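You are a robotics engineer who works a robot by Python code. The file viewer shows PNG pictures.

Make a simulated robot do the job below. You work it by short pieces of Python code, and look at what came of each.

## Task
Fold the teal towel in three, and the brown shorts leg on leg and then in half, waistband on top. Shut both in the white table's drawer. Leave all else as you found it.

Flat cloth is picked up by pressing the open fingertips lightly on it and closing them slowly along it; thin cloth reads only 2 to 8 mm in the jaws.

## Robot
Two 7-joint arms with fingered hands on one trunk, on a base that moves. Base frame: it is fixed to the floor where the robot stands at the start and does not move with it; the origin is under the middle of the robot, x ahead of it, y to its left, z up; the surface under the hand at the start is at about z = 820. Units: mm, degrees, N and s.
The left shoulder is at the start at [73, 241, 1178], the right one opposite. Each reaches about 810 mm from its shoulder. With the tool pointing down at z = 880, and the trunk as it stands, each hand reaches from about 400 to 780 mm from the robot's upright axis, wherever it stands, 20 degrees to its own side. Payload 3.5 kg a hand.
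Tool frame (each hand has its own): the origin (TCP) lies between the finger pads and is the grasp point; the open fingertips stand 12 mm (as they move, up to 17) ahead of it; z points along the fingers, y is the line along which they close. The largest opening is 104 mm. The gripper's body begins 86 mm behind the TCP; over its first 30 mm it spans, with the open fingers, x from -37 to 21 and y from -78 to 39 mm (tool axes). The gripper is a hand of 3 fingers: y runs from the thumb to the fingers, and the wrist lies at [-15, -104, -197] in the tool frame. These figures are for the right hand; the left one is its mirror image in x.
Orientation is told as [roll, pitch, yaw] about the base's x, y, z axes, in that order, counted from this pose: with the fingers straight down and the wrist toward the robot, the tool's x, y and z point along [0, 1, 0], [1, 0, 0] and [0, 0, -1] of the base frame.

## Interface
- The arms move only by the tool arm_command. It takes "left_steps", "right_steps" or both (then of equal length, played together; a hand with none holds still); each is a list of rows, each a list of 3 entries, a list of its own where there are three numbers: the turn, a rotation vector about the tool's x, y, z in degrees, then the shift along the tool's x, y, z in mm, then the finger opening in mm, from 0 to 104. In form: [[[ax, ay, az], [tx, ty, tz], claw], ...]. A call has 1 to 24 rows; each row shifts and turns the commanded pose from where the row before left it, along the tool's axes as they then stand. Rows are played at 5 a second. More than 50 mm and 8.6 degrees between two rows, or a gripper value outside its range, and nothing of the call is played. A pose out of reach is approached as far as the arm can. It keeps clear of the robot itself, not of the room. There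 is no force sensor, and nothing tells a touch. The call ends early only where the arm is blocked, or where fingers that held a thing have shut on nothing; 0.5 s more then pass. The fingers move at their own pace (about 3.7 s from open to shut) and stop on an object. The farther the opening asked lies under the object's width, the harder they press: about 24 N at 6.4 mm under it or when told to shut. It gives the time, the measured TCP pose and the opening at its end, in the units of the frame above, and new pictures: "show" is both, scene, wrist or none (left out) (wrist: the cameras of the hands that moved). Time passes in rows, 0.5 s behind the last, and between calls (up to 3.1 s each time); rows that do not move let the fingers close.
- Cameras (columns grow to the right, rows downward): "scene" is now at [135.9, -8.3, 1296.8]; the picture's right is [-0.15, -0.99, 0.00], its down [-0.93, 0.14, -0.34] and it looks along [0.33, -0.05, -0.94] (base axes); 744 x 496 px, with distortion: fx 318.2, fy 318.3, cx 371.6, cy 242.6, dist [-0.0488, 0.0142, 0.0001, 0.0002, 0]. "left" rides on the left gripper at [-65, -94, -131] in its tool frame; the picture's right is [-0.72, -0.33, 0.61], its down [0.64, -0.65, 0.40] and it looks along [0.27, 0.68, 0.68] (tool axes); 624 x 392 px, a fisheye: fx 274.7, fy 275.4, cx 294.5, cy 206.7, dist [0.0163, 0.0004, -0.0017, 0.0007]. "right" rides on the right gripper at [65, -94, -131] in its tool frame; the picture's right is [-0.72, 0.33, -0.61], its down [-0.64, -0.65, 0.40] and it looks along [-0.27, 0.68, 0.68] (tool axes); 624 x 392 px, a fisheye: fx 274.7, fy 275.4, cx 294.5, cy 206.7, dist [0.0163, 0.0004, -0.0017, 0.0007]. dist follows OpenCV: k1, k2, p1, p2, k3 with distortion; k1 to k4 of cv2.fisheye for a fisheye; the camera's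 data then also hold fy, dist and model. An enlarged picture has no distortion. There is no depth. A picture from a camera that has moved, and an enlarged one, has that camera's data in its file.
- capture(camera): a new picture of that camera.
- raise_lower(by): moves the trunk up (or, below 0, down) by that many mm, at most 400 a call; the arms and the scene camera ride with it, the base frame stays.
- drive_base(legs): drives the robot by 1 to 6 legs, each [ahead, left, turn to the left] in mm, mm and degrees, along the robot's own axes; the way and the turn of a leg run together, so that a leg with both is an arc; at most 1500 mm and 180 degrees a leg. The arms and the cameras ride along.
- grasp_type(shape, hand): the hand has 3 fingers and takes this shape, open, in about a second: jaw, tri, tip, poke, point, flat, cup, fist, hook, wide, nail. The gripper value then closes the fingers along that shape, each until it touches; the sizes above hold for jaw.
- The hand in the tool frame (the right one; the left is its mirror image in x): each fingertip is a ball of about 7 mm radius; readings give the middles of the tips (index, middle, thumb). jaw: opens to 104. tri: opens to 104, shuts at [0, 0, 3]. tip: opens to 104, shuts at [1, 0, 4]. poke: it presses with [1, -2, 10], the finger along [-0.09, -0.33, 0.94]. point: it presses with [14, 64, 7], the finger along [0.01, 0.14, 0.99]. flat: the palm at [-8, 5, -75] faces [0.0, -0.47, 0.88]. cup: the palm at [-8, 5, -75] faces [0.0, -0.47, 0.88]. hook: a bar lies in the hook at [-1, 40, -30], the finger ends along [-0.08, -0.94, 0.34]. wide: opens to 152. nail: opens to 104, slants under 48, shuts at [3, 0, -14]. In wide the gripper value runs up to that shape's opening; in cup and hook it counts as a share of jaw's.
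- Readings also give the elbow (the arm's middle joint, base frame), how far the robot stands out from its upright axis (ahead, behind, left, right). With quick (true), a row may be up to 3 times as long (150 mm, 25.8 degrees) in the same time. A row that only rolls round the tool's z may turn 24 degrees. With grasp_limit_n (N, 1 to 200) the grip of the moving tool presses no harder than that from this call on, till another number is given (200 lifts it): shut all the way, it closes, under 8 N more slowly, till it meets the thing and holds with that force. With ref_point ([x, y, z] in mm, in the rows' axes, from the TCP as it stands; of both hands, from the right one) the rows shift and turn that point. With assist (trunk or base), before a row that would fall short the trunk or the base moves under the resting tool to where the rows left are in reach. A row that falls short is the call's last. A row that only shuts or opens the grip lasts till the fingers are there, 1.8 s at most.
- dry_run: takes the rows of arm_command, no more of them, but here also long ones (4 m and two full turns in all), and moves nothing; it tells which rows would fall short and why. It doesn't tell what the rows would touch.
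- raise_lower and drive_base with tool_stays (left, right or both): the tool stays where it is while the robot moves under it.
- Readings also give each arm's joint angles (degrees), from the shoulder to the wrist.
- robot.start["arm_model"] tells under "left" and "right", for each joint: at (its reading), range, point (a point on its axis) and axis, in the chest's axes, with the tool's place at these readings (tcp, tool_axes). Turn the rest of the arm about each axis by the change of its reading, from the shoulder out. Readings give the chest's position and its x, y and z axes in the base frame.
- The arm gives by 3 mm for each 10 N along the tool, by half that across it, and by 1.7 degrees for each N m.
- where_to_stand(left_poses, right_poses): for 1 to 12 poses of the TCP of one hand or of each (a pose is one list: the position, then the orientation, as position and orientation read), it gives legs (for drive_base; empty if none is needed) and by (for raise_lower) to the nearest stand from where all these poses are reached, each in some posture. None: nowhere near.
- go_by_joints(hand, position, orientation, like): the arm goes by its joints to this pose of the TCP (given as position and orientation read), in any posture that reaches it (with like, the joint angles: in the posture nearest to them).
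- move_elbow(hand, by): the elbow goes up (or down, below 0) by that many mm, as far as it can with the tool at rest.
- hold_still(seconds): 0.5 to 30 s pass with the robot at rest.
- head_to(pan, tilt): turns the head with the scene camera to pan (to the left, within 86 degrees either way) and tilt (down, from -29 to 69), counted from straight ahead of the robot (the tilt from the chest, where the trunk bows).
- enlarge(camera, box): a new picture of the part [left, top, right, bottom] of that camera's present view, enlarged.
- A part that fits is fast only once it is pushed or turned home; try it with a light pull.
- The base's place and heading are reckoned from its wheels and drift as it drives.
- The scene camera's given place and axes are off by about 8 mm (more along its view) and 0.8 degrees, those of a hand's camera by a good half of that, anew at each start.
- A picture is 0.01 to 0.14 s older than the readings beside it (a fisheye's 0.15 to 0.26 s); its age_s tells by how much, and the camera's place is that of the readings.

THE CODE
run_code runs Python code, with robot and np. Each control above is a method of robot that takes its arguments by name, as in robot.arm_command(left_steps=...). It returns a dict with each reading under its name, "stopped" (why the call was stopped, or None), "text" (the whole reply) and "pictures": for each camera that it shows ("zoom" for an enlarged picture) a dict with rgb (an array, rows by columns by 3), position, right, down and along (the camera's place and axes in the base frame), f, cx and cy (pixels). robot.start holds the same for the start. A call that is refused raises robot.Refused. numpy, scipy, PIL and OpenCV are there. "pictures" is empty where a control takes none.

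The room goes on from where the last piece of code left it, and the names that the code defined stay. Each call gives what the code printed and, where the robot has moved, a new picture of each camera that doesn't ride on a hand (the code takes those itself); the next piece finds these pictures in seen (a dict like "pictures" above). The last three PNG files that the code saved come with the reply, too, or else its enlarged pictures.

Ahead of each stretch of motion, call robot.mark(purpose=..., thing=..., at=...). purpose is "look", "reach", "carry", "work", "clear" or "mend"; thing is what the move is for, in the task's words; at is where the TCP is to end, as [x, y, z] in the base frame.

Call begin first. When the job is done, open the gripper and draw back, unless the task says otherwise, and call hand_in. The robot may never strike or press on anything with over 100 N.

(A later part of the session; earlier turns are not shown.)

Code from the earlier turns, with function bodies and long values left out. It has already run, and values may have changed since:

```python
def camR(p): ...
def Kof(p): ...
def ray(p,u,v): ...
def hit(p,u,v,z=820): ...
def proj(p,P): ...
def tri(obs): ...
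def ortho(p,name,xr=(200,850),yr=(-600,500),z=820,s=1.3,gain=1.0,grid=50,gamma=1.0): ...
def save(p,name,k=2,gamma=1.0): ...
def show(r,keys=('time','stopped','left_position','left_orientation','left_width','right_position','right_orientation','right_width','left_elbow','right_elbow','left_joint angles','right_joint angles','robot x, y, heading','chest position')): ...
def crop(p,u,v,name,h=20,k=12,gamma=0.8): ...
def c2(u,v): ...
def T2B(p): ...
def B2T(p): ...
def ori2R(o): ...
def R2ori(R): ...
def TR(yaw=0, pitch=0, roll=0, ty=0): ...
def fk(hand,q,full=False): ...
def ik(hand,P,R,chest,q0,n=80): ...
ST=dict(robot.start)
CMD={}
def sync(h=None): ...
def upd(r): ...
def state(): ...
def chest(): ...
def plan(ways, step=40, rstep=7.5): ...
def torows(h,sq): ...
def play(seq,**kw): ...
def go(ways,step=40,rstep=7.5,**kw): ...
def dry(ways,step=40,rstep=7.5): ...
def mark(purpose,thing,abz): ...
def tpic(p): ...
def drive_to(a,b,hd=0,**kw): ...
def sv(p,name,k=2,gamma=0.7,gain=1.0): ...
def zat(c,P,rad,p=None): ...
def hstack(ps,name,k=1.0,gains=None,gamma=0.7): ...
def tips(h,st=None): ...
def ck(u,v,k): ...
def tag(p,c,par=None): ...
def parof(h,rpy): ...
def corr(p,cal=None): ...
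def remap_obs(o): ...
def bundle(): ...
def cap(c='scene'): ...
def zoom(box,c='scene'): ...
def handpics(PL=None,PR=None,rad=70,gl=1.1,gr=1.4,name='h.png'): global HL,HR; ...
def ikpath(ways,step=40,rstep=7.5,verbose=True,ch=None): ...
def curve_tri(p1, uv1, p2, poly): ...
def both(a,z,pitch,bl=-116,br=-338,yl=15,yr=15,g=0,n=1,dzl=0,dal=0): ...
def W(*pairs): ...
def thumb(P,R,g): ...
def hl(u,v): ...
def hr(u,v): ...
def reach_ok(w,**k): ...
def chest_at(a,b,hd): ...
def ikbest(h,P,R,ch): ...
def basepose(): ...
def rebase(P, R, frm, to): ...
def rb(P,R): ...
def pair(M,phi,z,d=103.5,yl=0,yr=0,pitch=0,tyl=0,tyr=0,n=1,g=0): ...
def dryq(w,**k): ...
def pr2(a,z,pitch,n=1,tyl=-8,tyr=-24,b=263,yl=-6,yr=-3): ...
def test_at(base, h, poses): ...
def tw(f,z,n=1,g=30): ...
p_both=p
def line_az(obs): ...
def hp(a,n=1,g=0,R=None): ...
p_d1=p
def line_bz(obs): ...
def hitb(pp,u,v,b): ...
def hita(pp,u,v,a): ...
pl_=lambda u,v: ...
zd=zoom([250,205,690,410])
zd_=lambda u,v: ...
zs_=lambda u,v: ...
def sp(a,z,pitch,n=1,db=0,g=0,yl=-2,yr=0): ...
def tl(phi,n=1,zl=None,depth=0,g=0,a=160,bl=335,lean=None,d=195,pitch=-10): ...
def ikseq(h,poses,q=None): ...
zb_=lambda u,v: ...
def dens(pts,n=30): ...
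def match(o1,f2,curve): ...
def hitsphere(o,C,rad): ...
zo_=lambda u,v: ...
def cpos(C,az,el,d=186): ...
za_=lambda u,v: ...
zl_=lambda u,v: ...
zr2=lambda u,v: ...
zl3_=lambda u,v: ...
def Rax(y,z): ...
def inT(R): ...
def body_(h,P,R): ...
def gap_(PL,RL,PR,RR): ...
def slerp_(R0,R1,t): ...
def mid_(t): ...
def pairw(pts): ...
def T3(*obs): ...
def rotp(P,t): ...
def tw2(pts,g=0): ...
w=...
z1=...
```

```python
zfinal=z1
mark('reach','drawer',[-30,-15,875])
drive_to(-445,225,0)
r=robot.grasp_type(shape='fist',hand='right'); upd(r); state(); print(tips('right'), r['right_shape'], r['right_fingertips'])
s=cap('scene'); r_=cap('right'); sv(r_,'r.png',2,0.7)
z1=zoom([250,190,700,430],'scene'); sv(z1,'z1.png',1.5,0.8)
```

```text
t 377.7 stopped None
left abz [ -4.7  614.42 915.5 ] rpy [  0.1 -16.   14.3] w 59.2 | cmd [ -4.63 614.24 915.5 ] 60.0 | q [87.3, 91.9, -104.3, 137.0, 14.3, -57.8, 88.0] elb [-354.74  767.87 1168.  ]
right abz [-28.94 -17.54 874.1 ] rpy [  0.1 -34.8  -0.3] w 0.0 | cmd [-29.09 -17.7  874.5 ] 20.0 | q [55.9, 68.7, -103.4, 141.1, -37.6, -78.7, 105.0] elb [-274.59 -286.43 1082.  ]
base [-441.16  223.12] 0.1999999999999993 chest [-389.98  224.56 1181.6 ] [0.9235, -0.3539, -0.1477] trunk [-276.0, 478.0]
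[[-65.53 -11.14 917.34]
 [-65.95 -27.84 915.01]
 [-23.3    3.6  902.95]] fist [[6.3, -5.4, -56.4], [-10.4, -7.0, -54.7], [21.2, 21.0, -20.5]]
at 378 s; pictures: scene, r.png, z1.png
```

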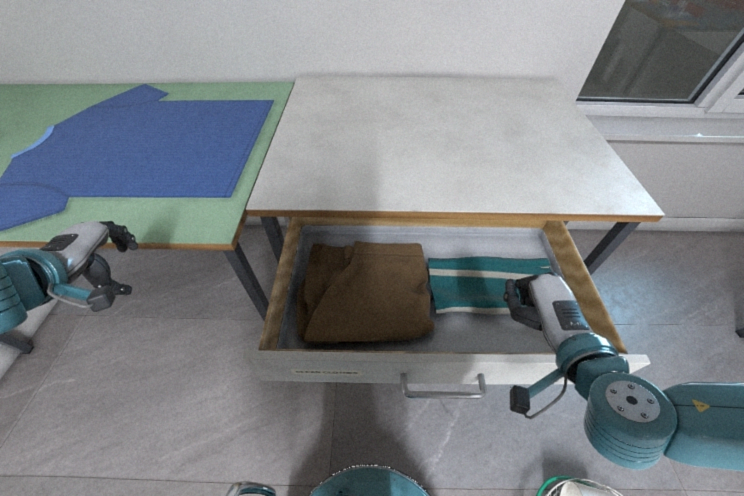

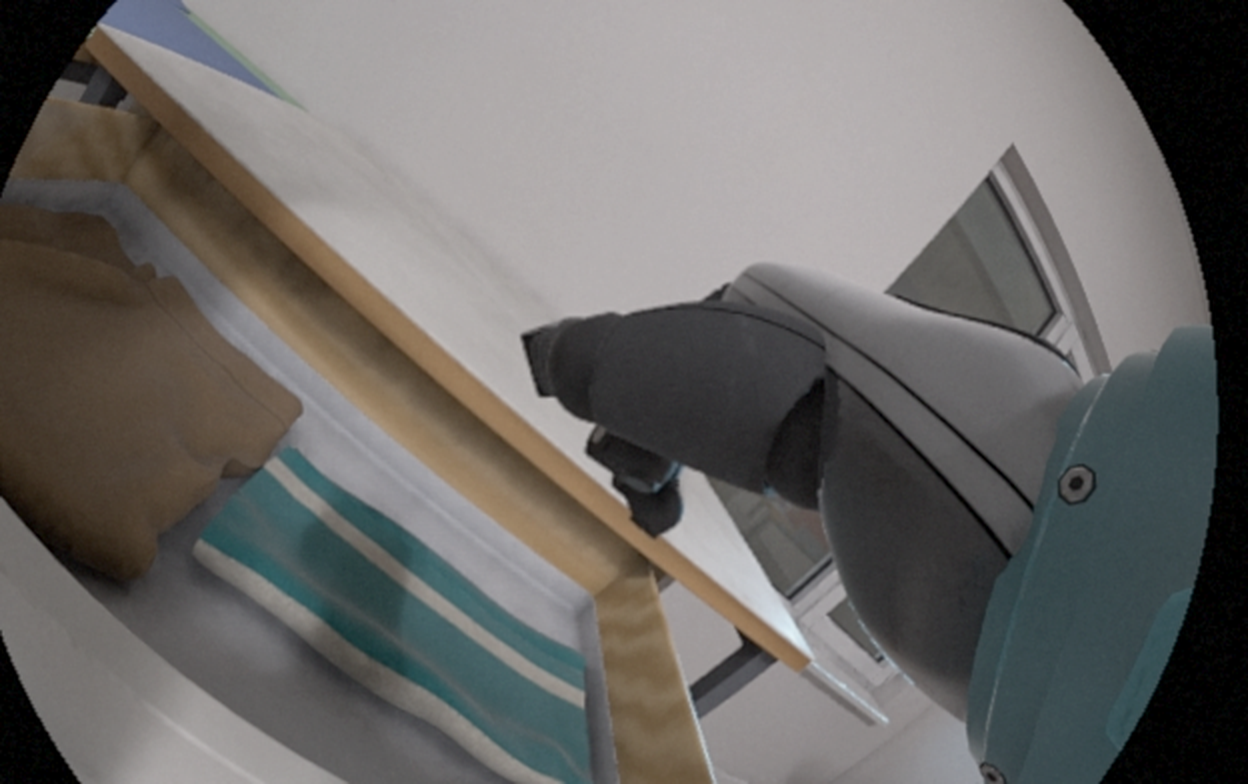

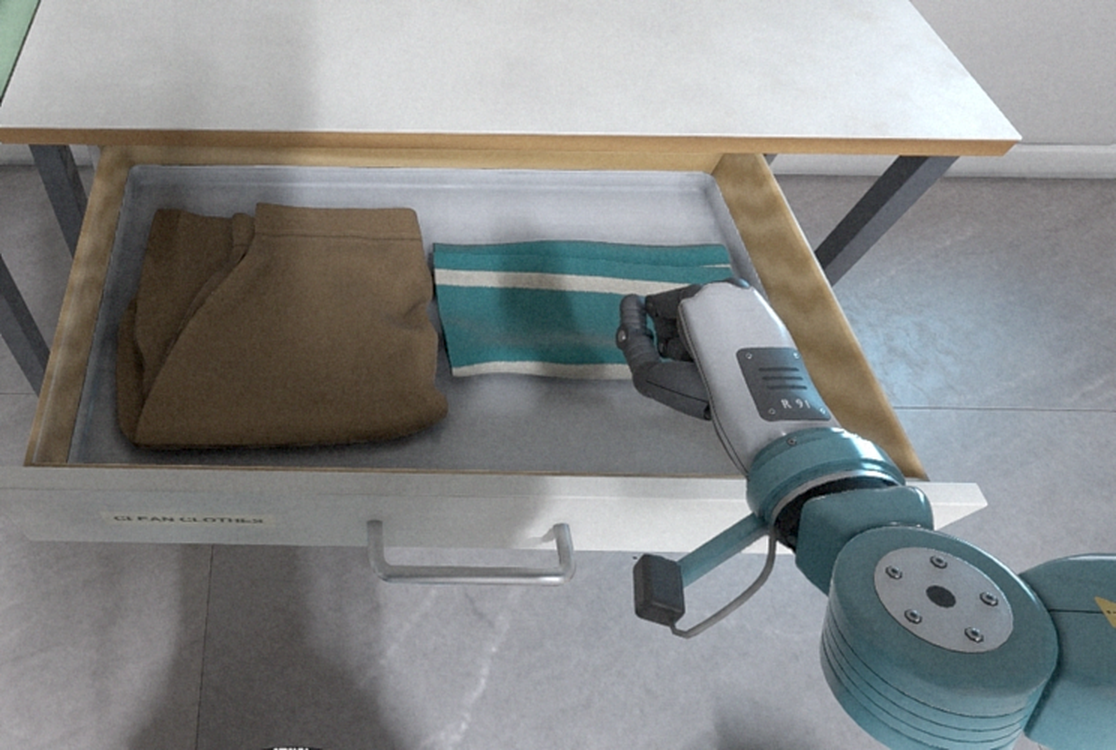

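```python
k=1.5
print('panel top front',[hit(z1,u/k,v/k,792) for u,v in [(100,489),(400,496),(700,503),(985,510)]])
print('handle',[hit(z1,u/k,v/k,726) for u,v in [(385,578),(565,579),(376,526),(561,529)]])
print('table edge',[hit(z1,u/k,v/k,821) for u,v in [(100,128),(400,131),(700,135),(1000,139)]])
Rp=TR(0,-50)
print(inT(Rp)@np.array([21,21,-20.5]))
wA={'right':[(np.array([-100,-22,850.]),TR(0,-45),0,3),(np.array([-134,-22,815.]),Rp,0,2),(np.array([-134,-22,745.]),Rp,0,3),(np.array([-120,-22,726.]),Rp,0,2),(np.array([-104,-22,724.]),Rp,0,3)]}
wB={'right':[(np.array([-70,-22,724.]),Rp,0,2),(np.array([170,-22,724.]),Rp,0,7),(np.array([235,-22,724.]),Rp,0,2)]}
print(reach_ok({'right':wA['right']+wB['right']}))
ikpath({'right':wA['right']})
```

```text
panel top front [array([-103.62,  358.71,  792.  ]), array([-107.76,  151.12,  792.  ]), array([-111.86,  -54.48,  792.  ]), array([-115.95, -247.85,  792.  ])]
handle [array([-144.18,  158.02,  726.  ]), array([-144.48,   27.36,  726.  ]), array([-107.83,  162.24,  726.  ]), array([-109.59,   22.64,  726.  ])]
table edge [array([221.4 , 407.28, 821.  ]), array([218.78, 126.86, 821.  ]), array([ 214.87, -151.93,  821.  ]), array([ 210.97, -428.87,  821.  ])]
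[-2.21 21.   29.26]
24 rows: every row is in reach
right fingertips at the last pose, as now bent (base frame): [[171.0, -84.0, 756.0], [165.0, -98.0, 754.0], [218.0, -86.0, 753.0]]
True
right worst 0.0 q [  32.21   49.02 -113.08  101.69  -73.57  -95.58  131.65] elbow [-292.65 -226.26  974.84]
at 378 s; pictures: scene
```

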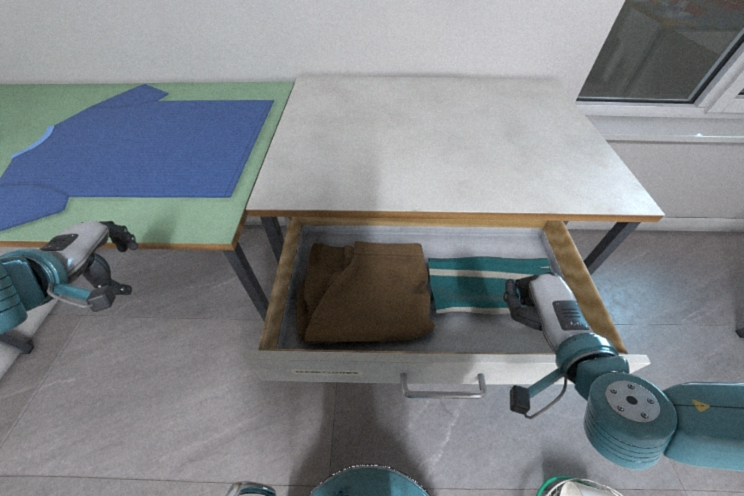

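```python
wA={'right':[(np.array([-100,-22,850.]),TR(0,-45),0,3),(np.array([-136,-22,815.]),Rp,0,2),(np.array([-138,-22,750.]),Rp,0,3),(np.array([-124,-22,726.]),Rp,0,2)]}
wB={'right':[(np.array([-108,-22,724.]),Rp,0,3),(np.array([-80,-22,724.]),Rp,0,2),(np.array([160,-22,724.]),Rp,0,10),(np.array([185,-22,724.]),Rp,0,2),(np.array([192,-22,724.]),Rp,0,1)]}
mark('reach','drawer',[-124,-22,726]); go(wA); state()
if ST.get('stopped') is None:
    mark('work','drawer',[192,-22,724]); go(wB); state(); print(tips('right'))
s=cap('scene'); r_=cap('right'); sv(r_,'r.png',2,0.7)
z1=zoom([240,190,600,300],'scene'); sv(z1,'z1.png',1.6,0.8)
```

```text
t 380.8 stopped None
left abz [ -4.61 614.46 915.5 ] rpy [  0.1 -16.   14.3] w 59.2 | cmd [ -4.63 614.24 915.5 ] 60.0 | q [87.2, 91.9, -104.3, 137.0, 14.2, -57.8, 88.0] elb [-354.38  766.94 1168.  ]
right abz [-123.65  -22.51  725.6 ] rpy [  0.3 -49.8  -0.3] w 95.9 | cmd [-124.  -22.  726.] 0.0 | q [30.2, 49.5, -113.8, 102.8, -75.3, -97.6, 131.3] elb [-301.26 -228.11  974.  ]
base [-441.16  223.12] 0.1999999999999993 chest [-390.07  224.52 1181.7 ] [0.9235, -0.3539, -0.1476] trunk [-276.0, 478.0]
t 384.9 stopped None
left abz [ -5.39 614.27 915.9 ] rpy [  0.1 -16.1  14.3] w 59.2 | cmd [ -4.63 614.24 915.5 ] 60.0 | q [87.3, 91.9, -104.3, 137.0, 14.3, -57.8, 87.9] elb [-354.74  767.87 1168.  ]
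right abz [187.59 -23.54 724.  ] rpy [  0.3 -50.3   0.1] w 95.9 | cmd [192. -22. 724.] 0.0 | q [54.1, 30.4, -102.6, 59.3, -59.3, -58.3, 147.3] elb [-178.08 -144.41  982.  ]
base [-441.16  223.12] 0.1999999999999993 chest [-391.02  224.48 1181.6 ] [0.9237, -0.3539, -0.1468] trunk [-276.0, 478.0]
[[139.55 -17.22 756.99]
 [139.93 -34.41 754.62]
 [185.05  -2.73 748.7 ]]
at 385 s; pictures: scene, r.png, z1.png
```

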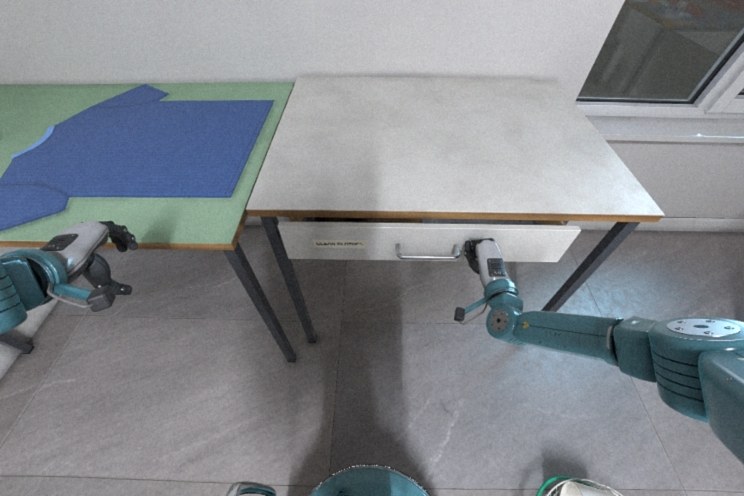

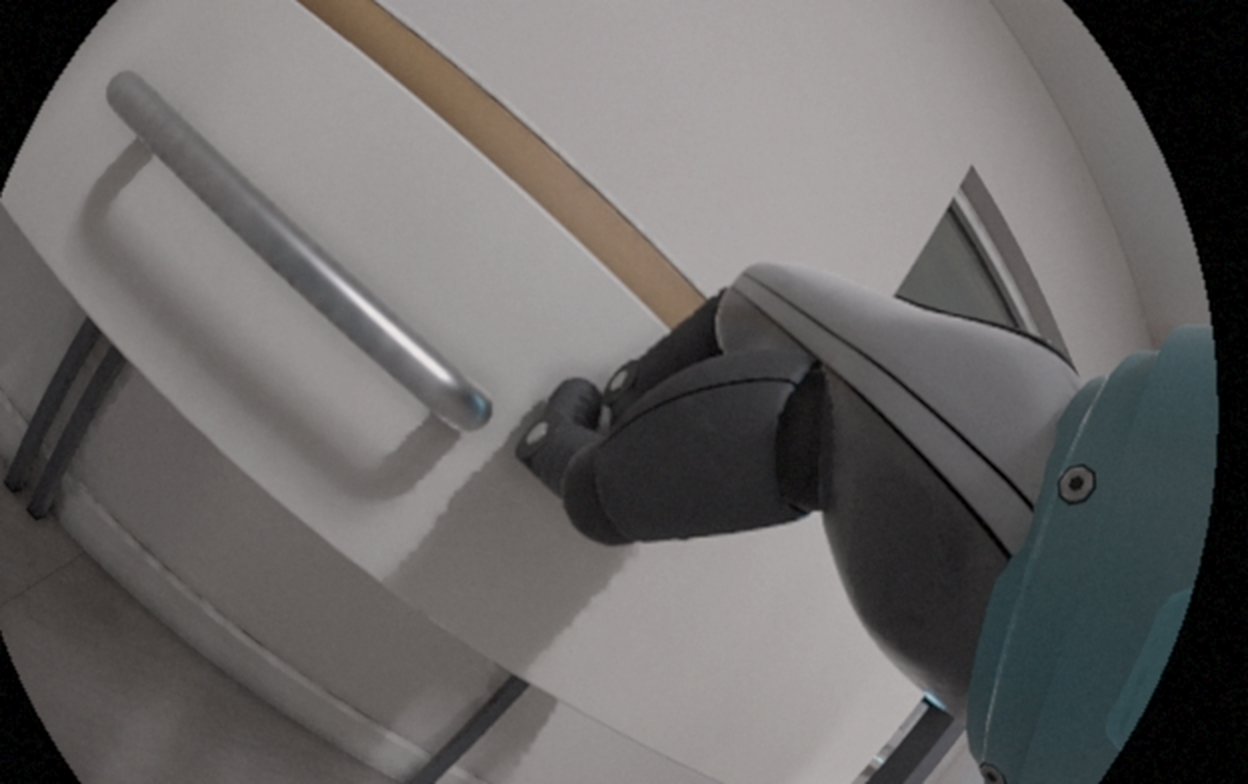

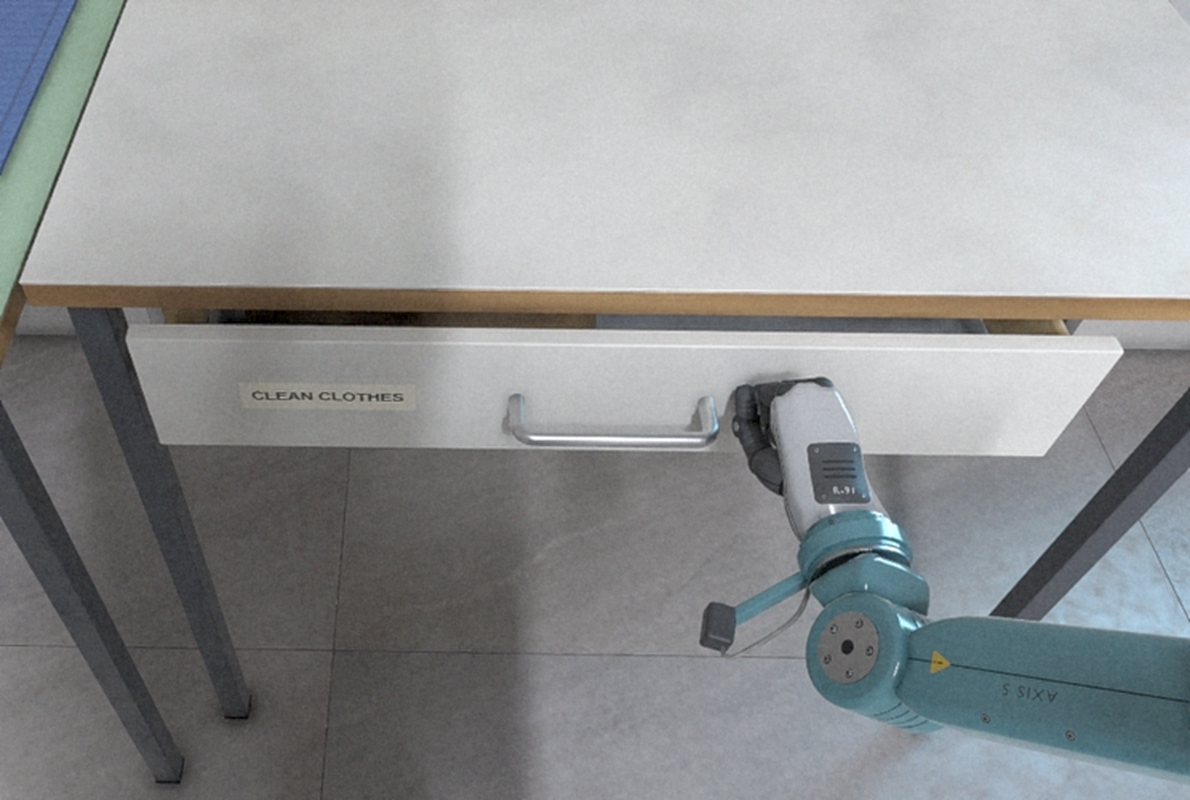

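```python
k=1.6
print('bar',[hit(z1,u/k,v/k,726) for u,v in [(540,439),(690,441)]])
print('panel top front',[hit(z1,u/k,v/k,792) for u,v in [(300,341),(620,344),(900,348)]])
print('panel bottom',[hit(z1,u/k,v/k,665) for u,v in [(300,446),(620,451),(900,455)]])
print('edge',[hit(z1,u/k,v/k,821) for u,v in [(300,286),(620,290),(900,293)]])
print(B2T(z1['position']))
for n in ('p_d1','zd','Zd1','p_both'):
    p=globals()[n]; print(n,B2T(p['position']),p['rgb'].shape)
ortho(z1,'o1.png',(130,330),(-100,300),726,2.5,1.0,20,0.8)
ortho(p_both,'o2.png',(130,330),(-100,300),726,2.5,1.0,20,0.8)
```

```text
bar [array([161.33, 143.93, 726.  ]), array([159.97,  35.57, 726.  ])]
panel top front [array([196.22, 314.22, 792.  ]), array([194.41,  91.7 , 792.  ]), array([ 191.54, -102.1 ,  792.  ])]
panel bottom [array([199.58, 326.64, 665.  ]), array([195.7 ,  73.38, 665.  ]), array([ 192.69, -147.14,  665.  ])]
edge [array([221.05, 313.52, 821.  ]), array([218.19,  93.14, 821.  ]), array([216.19, -98.96, 821.  ])]
[-349.9   104.47 1323.79]
p_d1 [-350.29  142.4  1323.7 ] (496, 744, 3)
zd [-350.67  141.93 1323.3 ] (500, 744, 3)
Zd1 [-142.49  181.67 1323.19] (500, 744, 3)
p_both [-351.5   142.25 1323.79] (496, 744, 3)
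at 385 s; pictures: o1.png, o2.png
```

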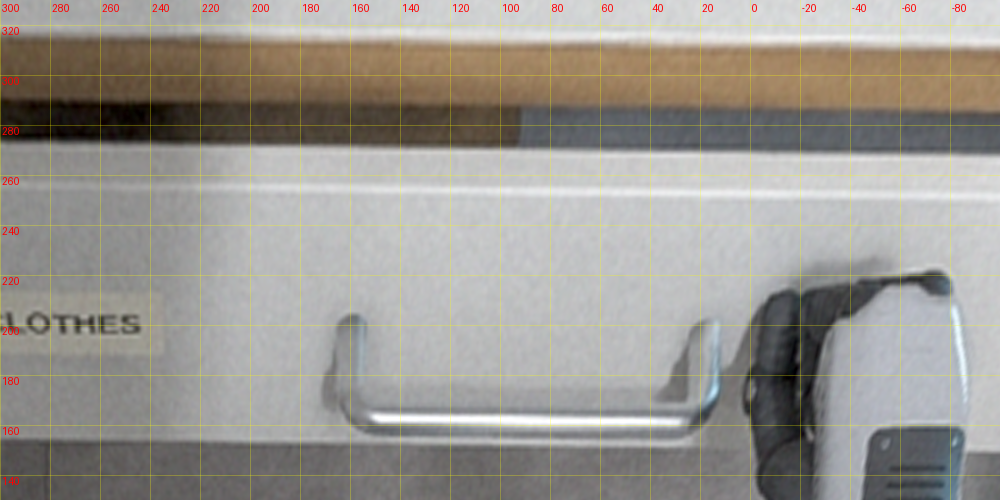

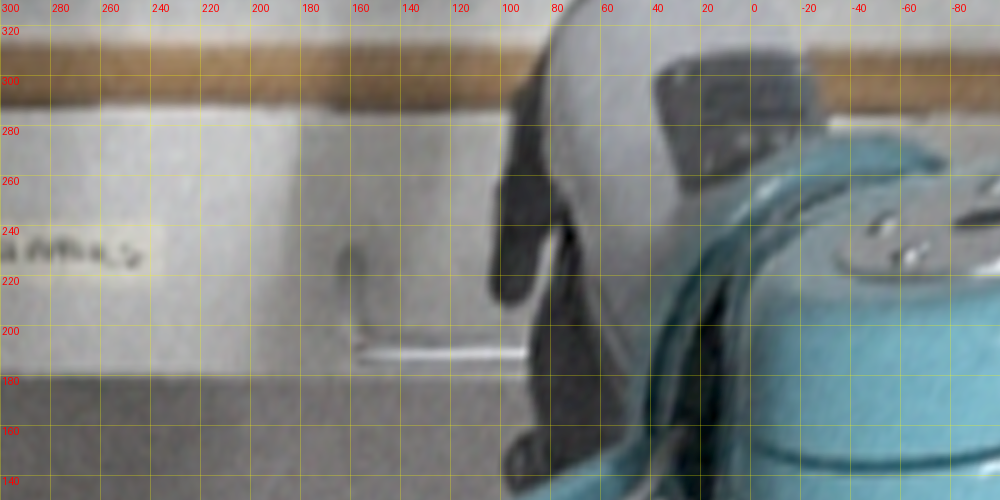

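```python
w={'right':[(np.array([212,-22,724.]),Rp,0,3),(np.array([220,-22,724.]),Rp,0,2),(np.array([224,-22,724.]),Rp,0,2)]}
if reach_ok(w):
    mark('work','drawer',[224,-22,724]); go(w); state(); print(tips('right'))
    z1=zoom([240,190,600,300],'scene'); sv(z1,'z1.png',1.6,0.8)
    ortho(z1,'o1.png',(130,330),(-100,300),726,2.5,1.0,20,0.8)
```

```text
7 rows: every row is in reach
right fingertips at the last pose, as now bent (base frame): [[159.0, -79.0, 757.0], [153.0, -94.0, 755.0], [206.0, -82.0, 748.0]]
t 386.8 stopped None
left abz [ -5.86 614.09 916.2 ] rpy [  0.1 -16.1  14.3] w 59.2 | cmd [ -4.63 614.24 915.5 ] 60.0 | q [87.3, 91.9, -104.3, 137.0, 14.3, -57.8, 87.9] elb [-354.38  766.94 1168.  ]
right abz [215.52 -22.89 721.8 ] rpy [  0.1 -50.4   0.6] w 95.9 | cmd [224. -22. 724.] 0.0 | q [55.1, 25.1, -102.3, 48.0, -61.6, -53.6, 152.9] elb [-167.51 -118.93  978.  ]
base [-441.25  223.09] 0.1999999999999993 chest [-391.71  224.32 1181.6 ] [0.9237, -0.3542, -0.1463] trunk [-276.0, 478.0]
[[167.37 -16.79 754.69]
 [167.87 -33.98 752.36]
 [211.21  -4.77 748.57]]
at 387 s; pictures: scene, z1.png, o1.png
```

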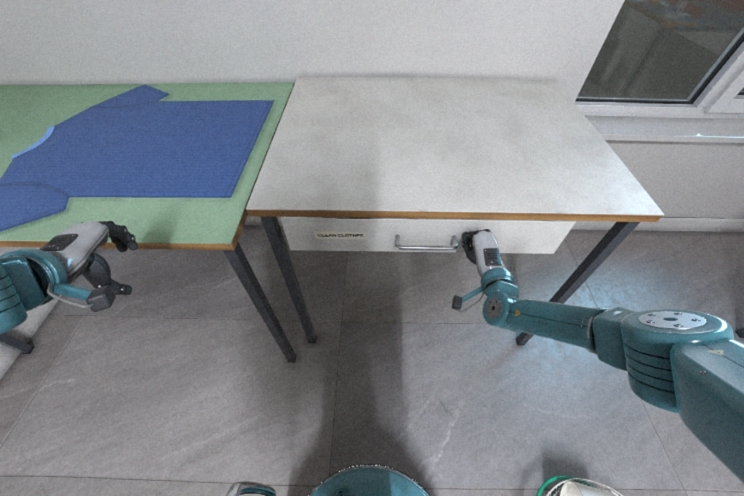

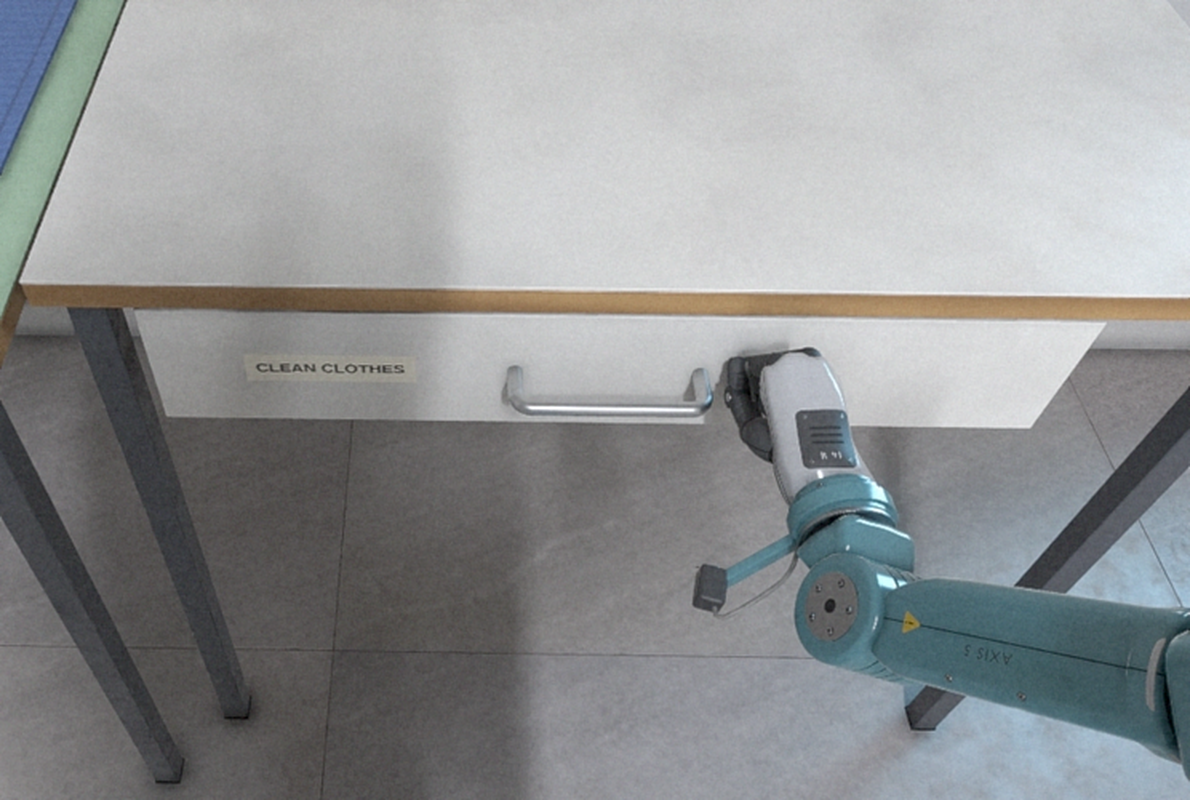

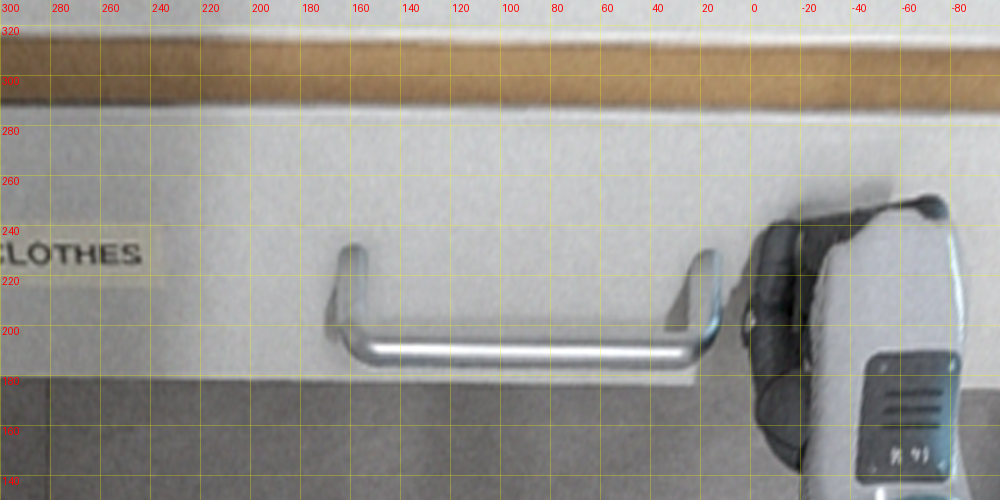

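```python
ortho(zd,'o2.png',(130,330),(-100,300),726,2.5,1.0,20,0.8)
ortho(p_d1,'o3.png',(130,330),(-100,300),726,2.5,1.0,20,0.8)
r_=cap('right'); sv(r_,'r.png',2,0.7)
```

```text
at 387 s; pictures: o2.png, o3.png, r.png
```

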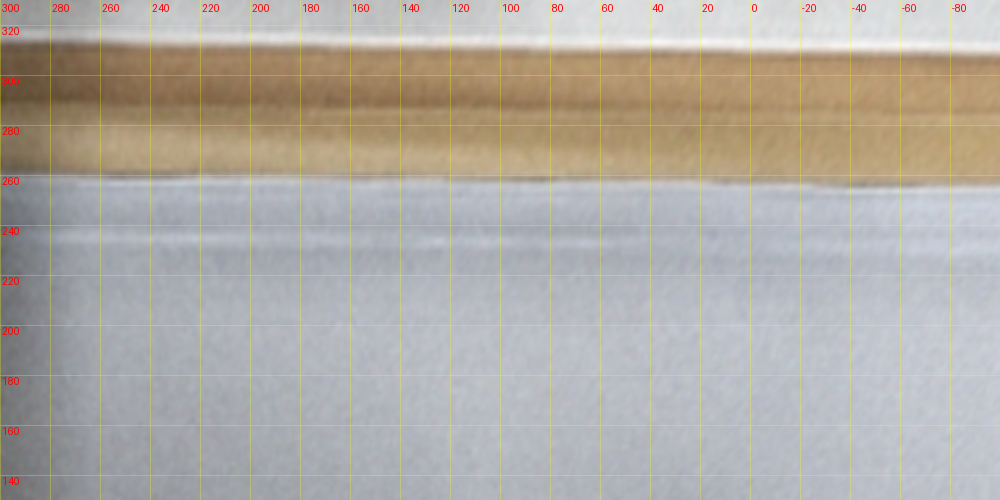

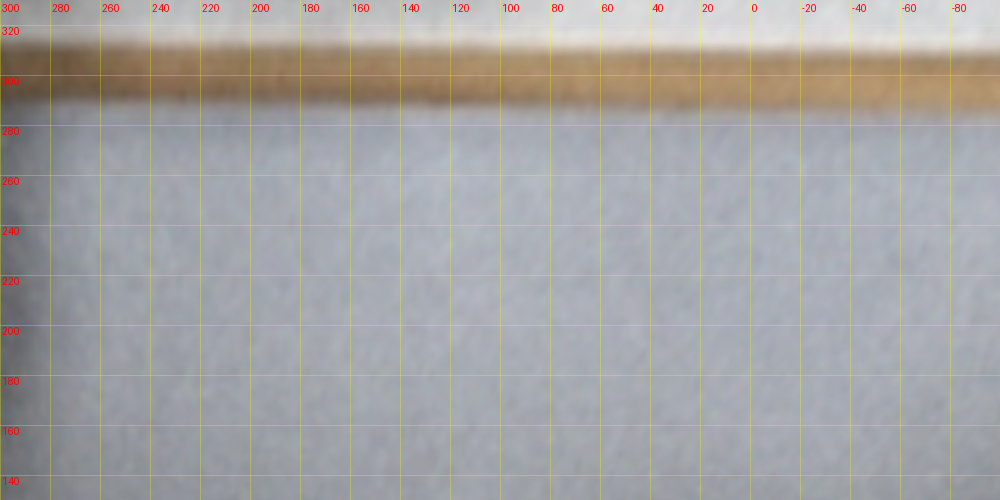

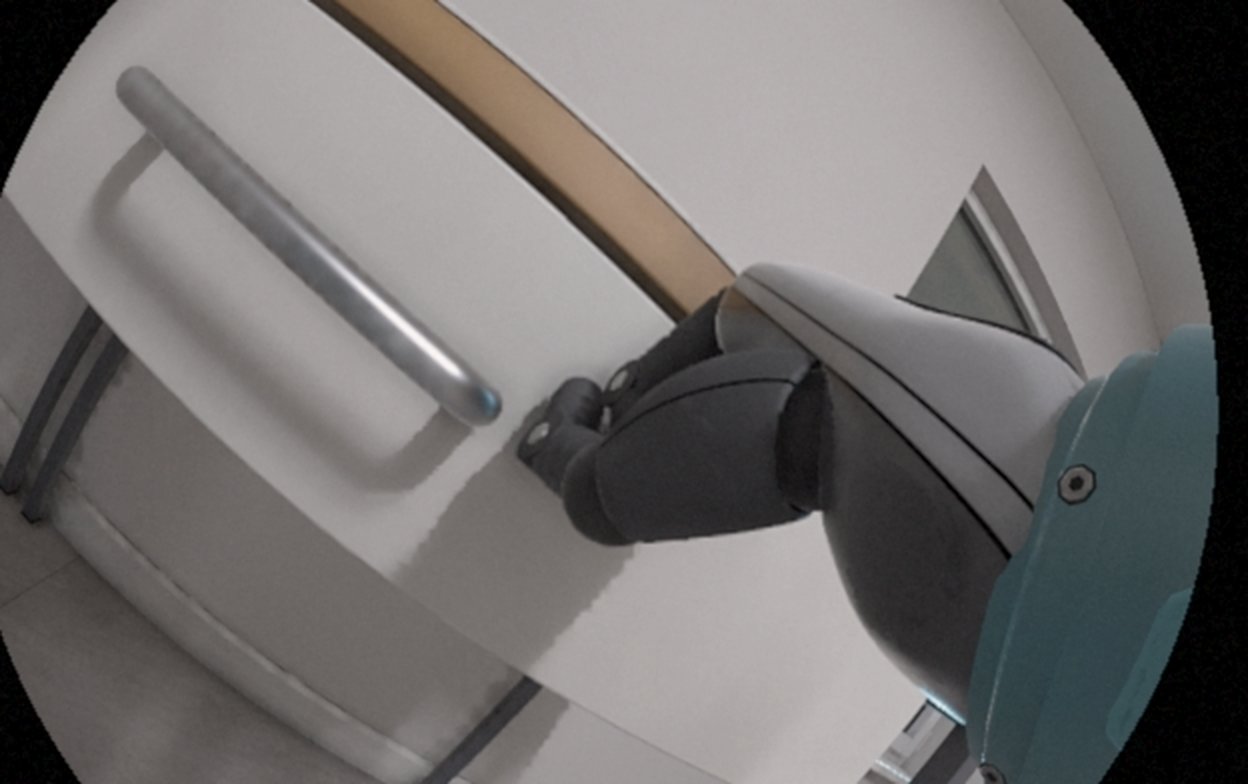

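```python
from scipy.ndimage import map_coordinates,gaussian_filter1d
def prof(p,z,aa,bs):
    g=p['rgb'].astype(float); out=[]
    for b in bs:
        uv=np.array([np.array(proj(p,np.array([a,b,z]))).ravel()[:2] for a in aa])
        out.append([map_coordinates(g[...,c],[uv[:,1],uv[:,0]],order=3) for c in range(3)])
    return np.mean(out,0)
def edge(p,z,a0,a1,bs,ch=2,sg=1):
    aa=np.arange(a0,a1,0.25); f=prof(p,z,aa,bs)[ch]; d=gaussian_filter1d(f,4,order=1)*sg
    d=np.clip(d-0.3*d.max(),0,None); return (aa*d).sum()/d.sum()
s=cap('scene')
bs=np.arange(290,400,10)
for n,p in (('shut before',p_both),('now',s)):
    e=edge(p,821,205,238,bs); lo=edge(p,800,208,234,bs,sg=-1); bt=edge(p,665,205,250,bs)
    print(n,round(e,1),round(lo,1),round(bt,1),'bottom-edge',round(bt-e,1),round(bt-lo,1))
```

```text
shut before 220.0 217.5 227.9 bottom-edge 7.9 10.4
now 221.4 219.4 228.4 bottom-edge 7.0 9.0
at 387 s; pictures: none, as the robot has not moved
```

```python
PLn=B2T(CMD['left'][0]); RLn=CMD['left'][1]
w={'right':[(np.array([195,-22,724.]),Rp,0,2),(np.array([120,-30,750.]),TR(0,-45),0,3),(np.array([50,-45,800.]),TR(0,-35),0,4)],
   'left':[(PLn,RLn,72,2),(PLn,RLn,88,3),(PLn,RLn,104,4)]}
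if reach_ok(w):
    mark('clear','drawer',[50,-45,800]); go(w)
    r=robot.grasp_type(shape='jaw',hand='right'); upd(r); state()
    s=cap('scene'); sv(s,'s.png',1.5,0.8)
    e=edge(s,821,205,238,bs); lo=edge(s,800,208,234,bs,sg=-1); bt=edge(s,665,205,250,bs); print(round(bt-e,1),round(bt-lo,1))
    ortho(s,'o1.png',(100,950),(400,1250),823,1.0,1.0,100,0.8); ortho(p_both,'o2.png',(100,950),(400,1250),823,1.0,1.0,100,0.8)
```

```text
9 rows: every row is in reach
left fingertips at the last pose, as now bent (base frame): [[250.0, 565.0, 922.0], [253.0, 581.0, 923.0], [180.0, 579.0, 902.0]]
right fingertips at the last pose, as now bent (base frame): [[-2.0, -42.0, 844.0], [-9.0, -57.0, 842.0], [41.0, -45.0, 826.0]]
t 390.5 stopped None
left abz [ -4.75 613.44 915.5 ] rpy [  0.1 -16.   14.3] w 97.9 | cmd [ -4.63 614.24 915.5 ] 104.0 | q [87.2, 91.8, -104.3, 137.1, 14.2, -58.0, 88.1] elb [-353.45  767.3  1168.  ]
right abz [ 50.46 -46.08 799.8 ] rpy [ -0.2 -35.2   0.3] w 95.9 | cmd [ 50. -45. 800.] 0.0 | q [57.8, 61.4, -103.1, 115.6, -38.8, -63.7, 116.9] elb [-246.65 -267.13 1064.  ]
base [-441.16  223.12] 0.1999999999999993 chest [-389.98  224.56 1181.7 ] [0.9235, -0.3539, -0.1476] trunk [-276.0, 478.0]
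7.0 9.5
at 391 s; pictures: scene, s.png, o1.png, o2.png
```

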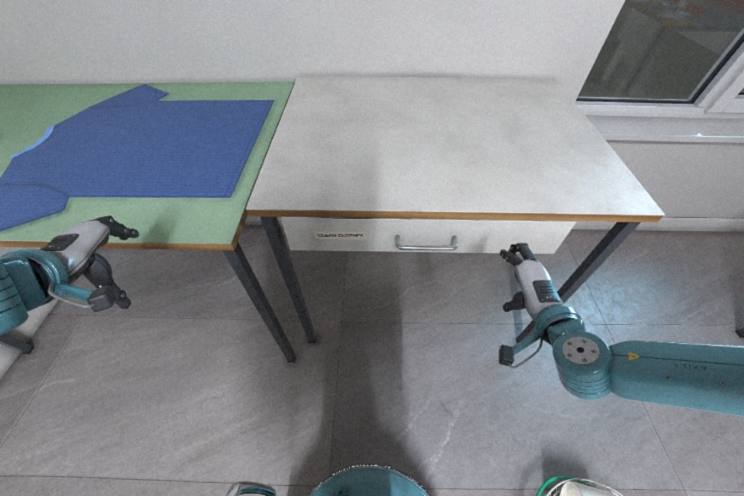

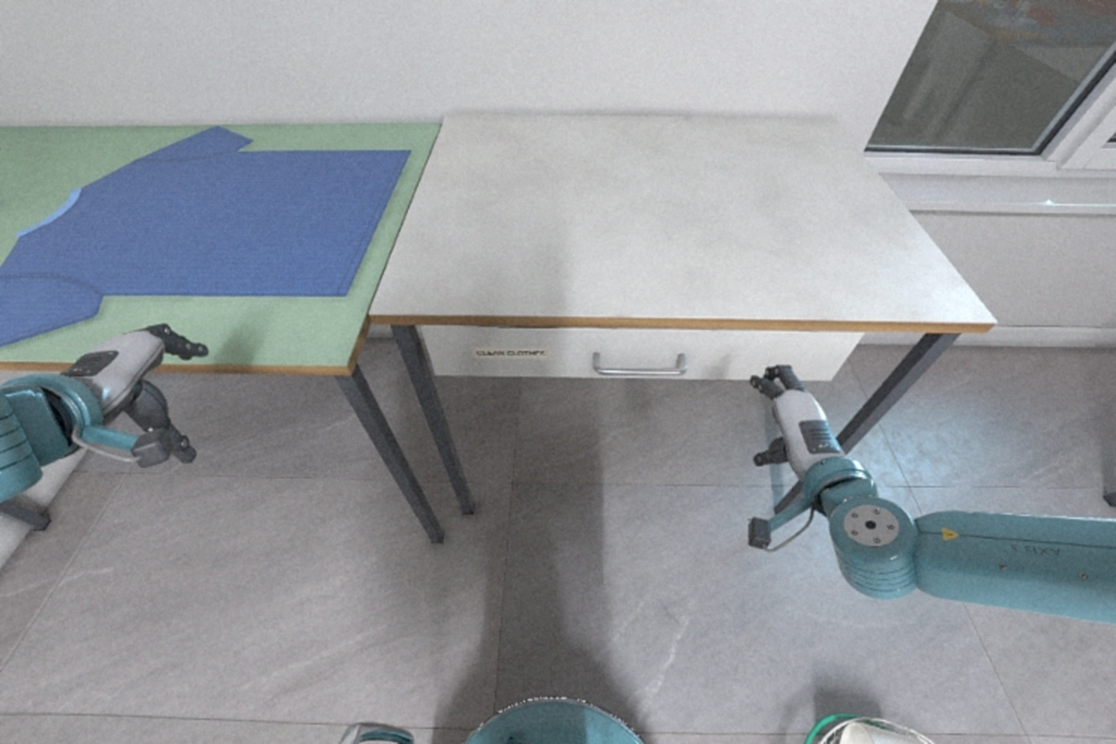

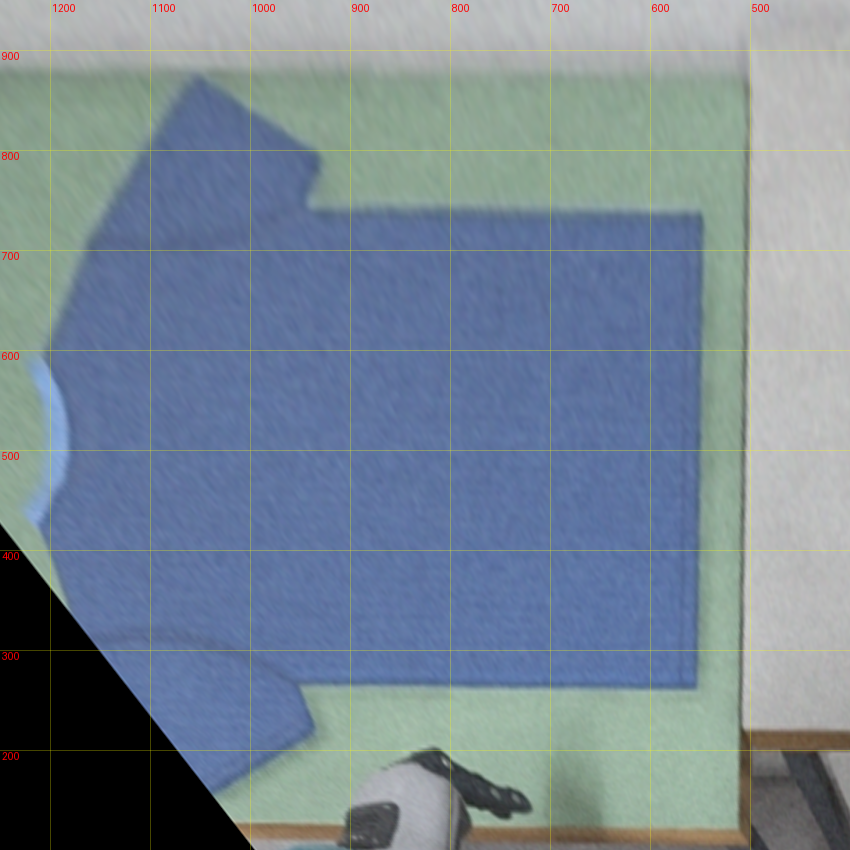

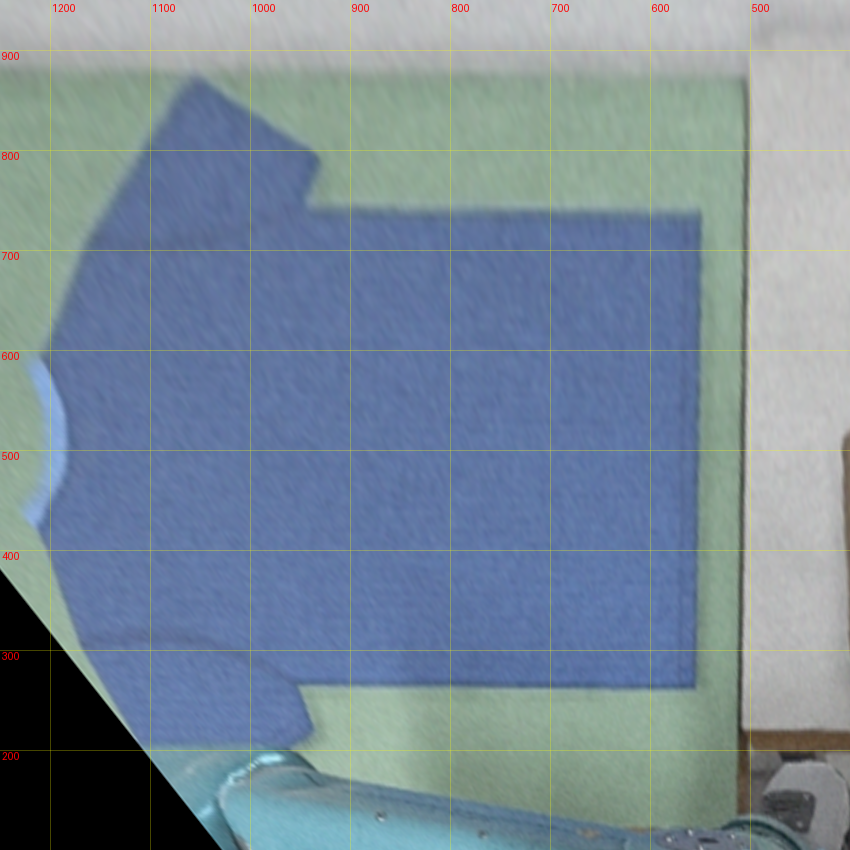

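Request:
hand_in()

```text
Handed in.
```

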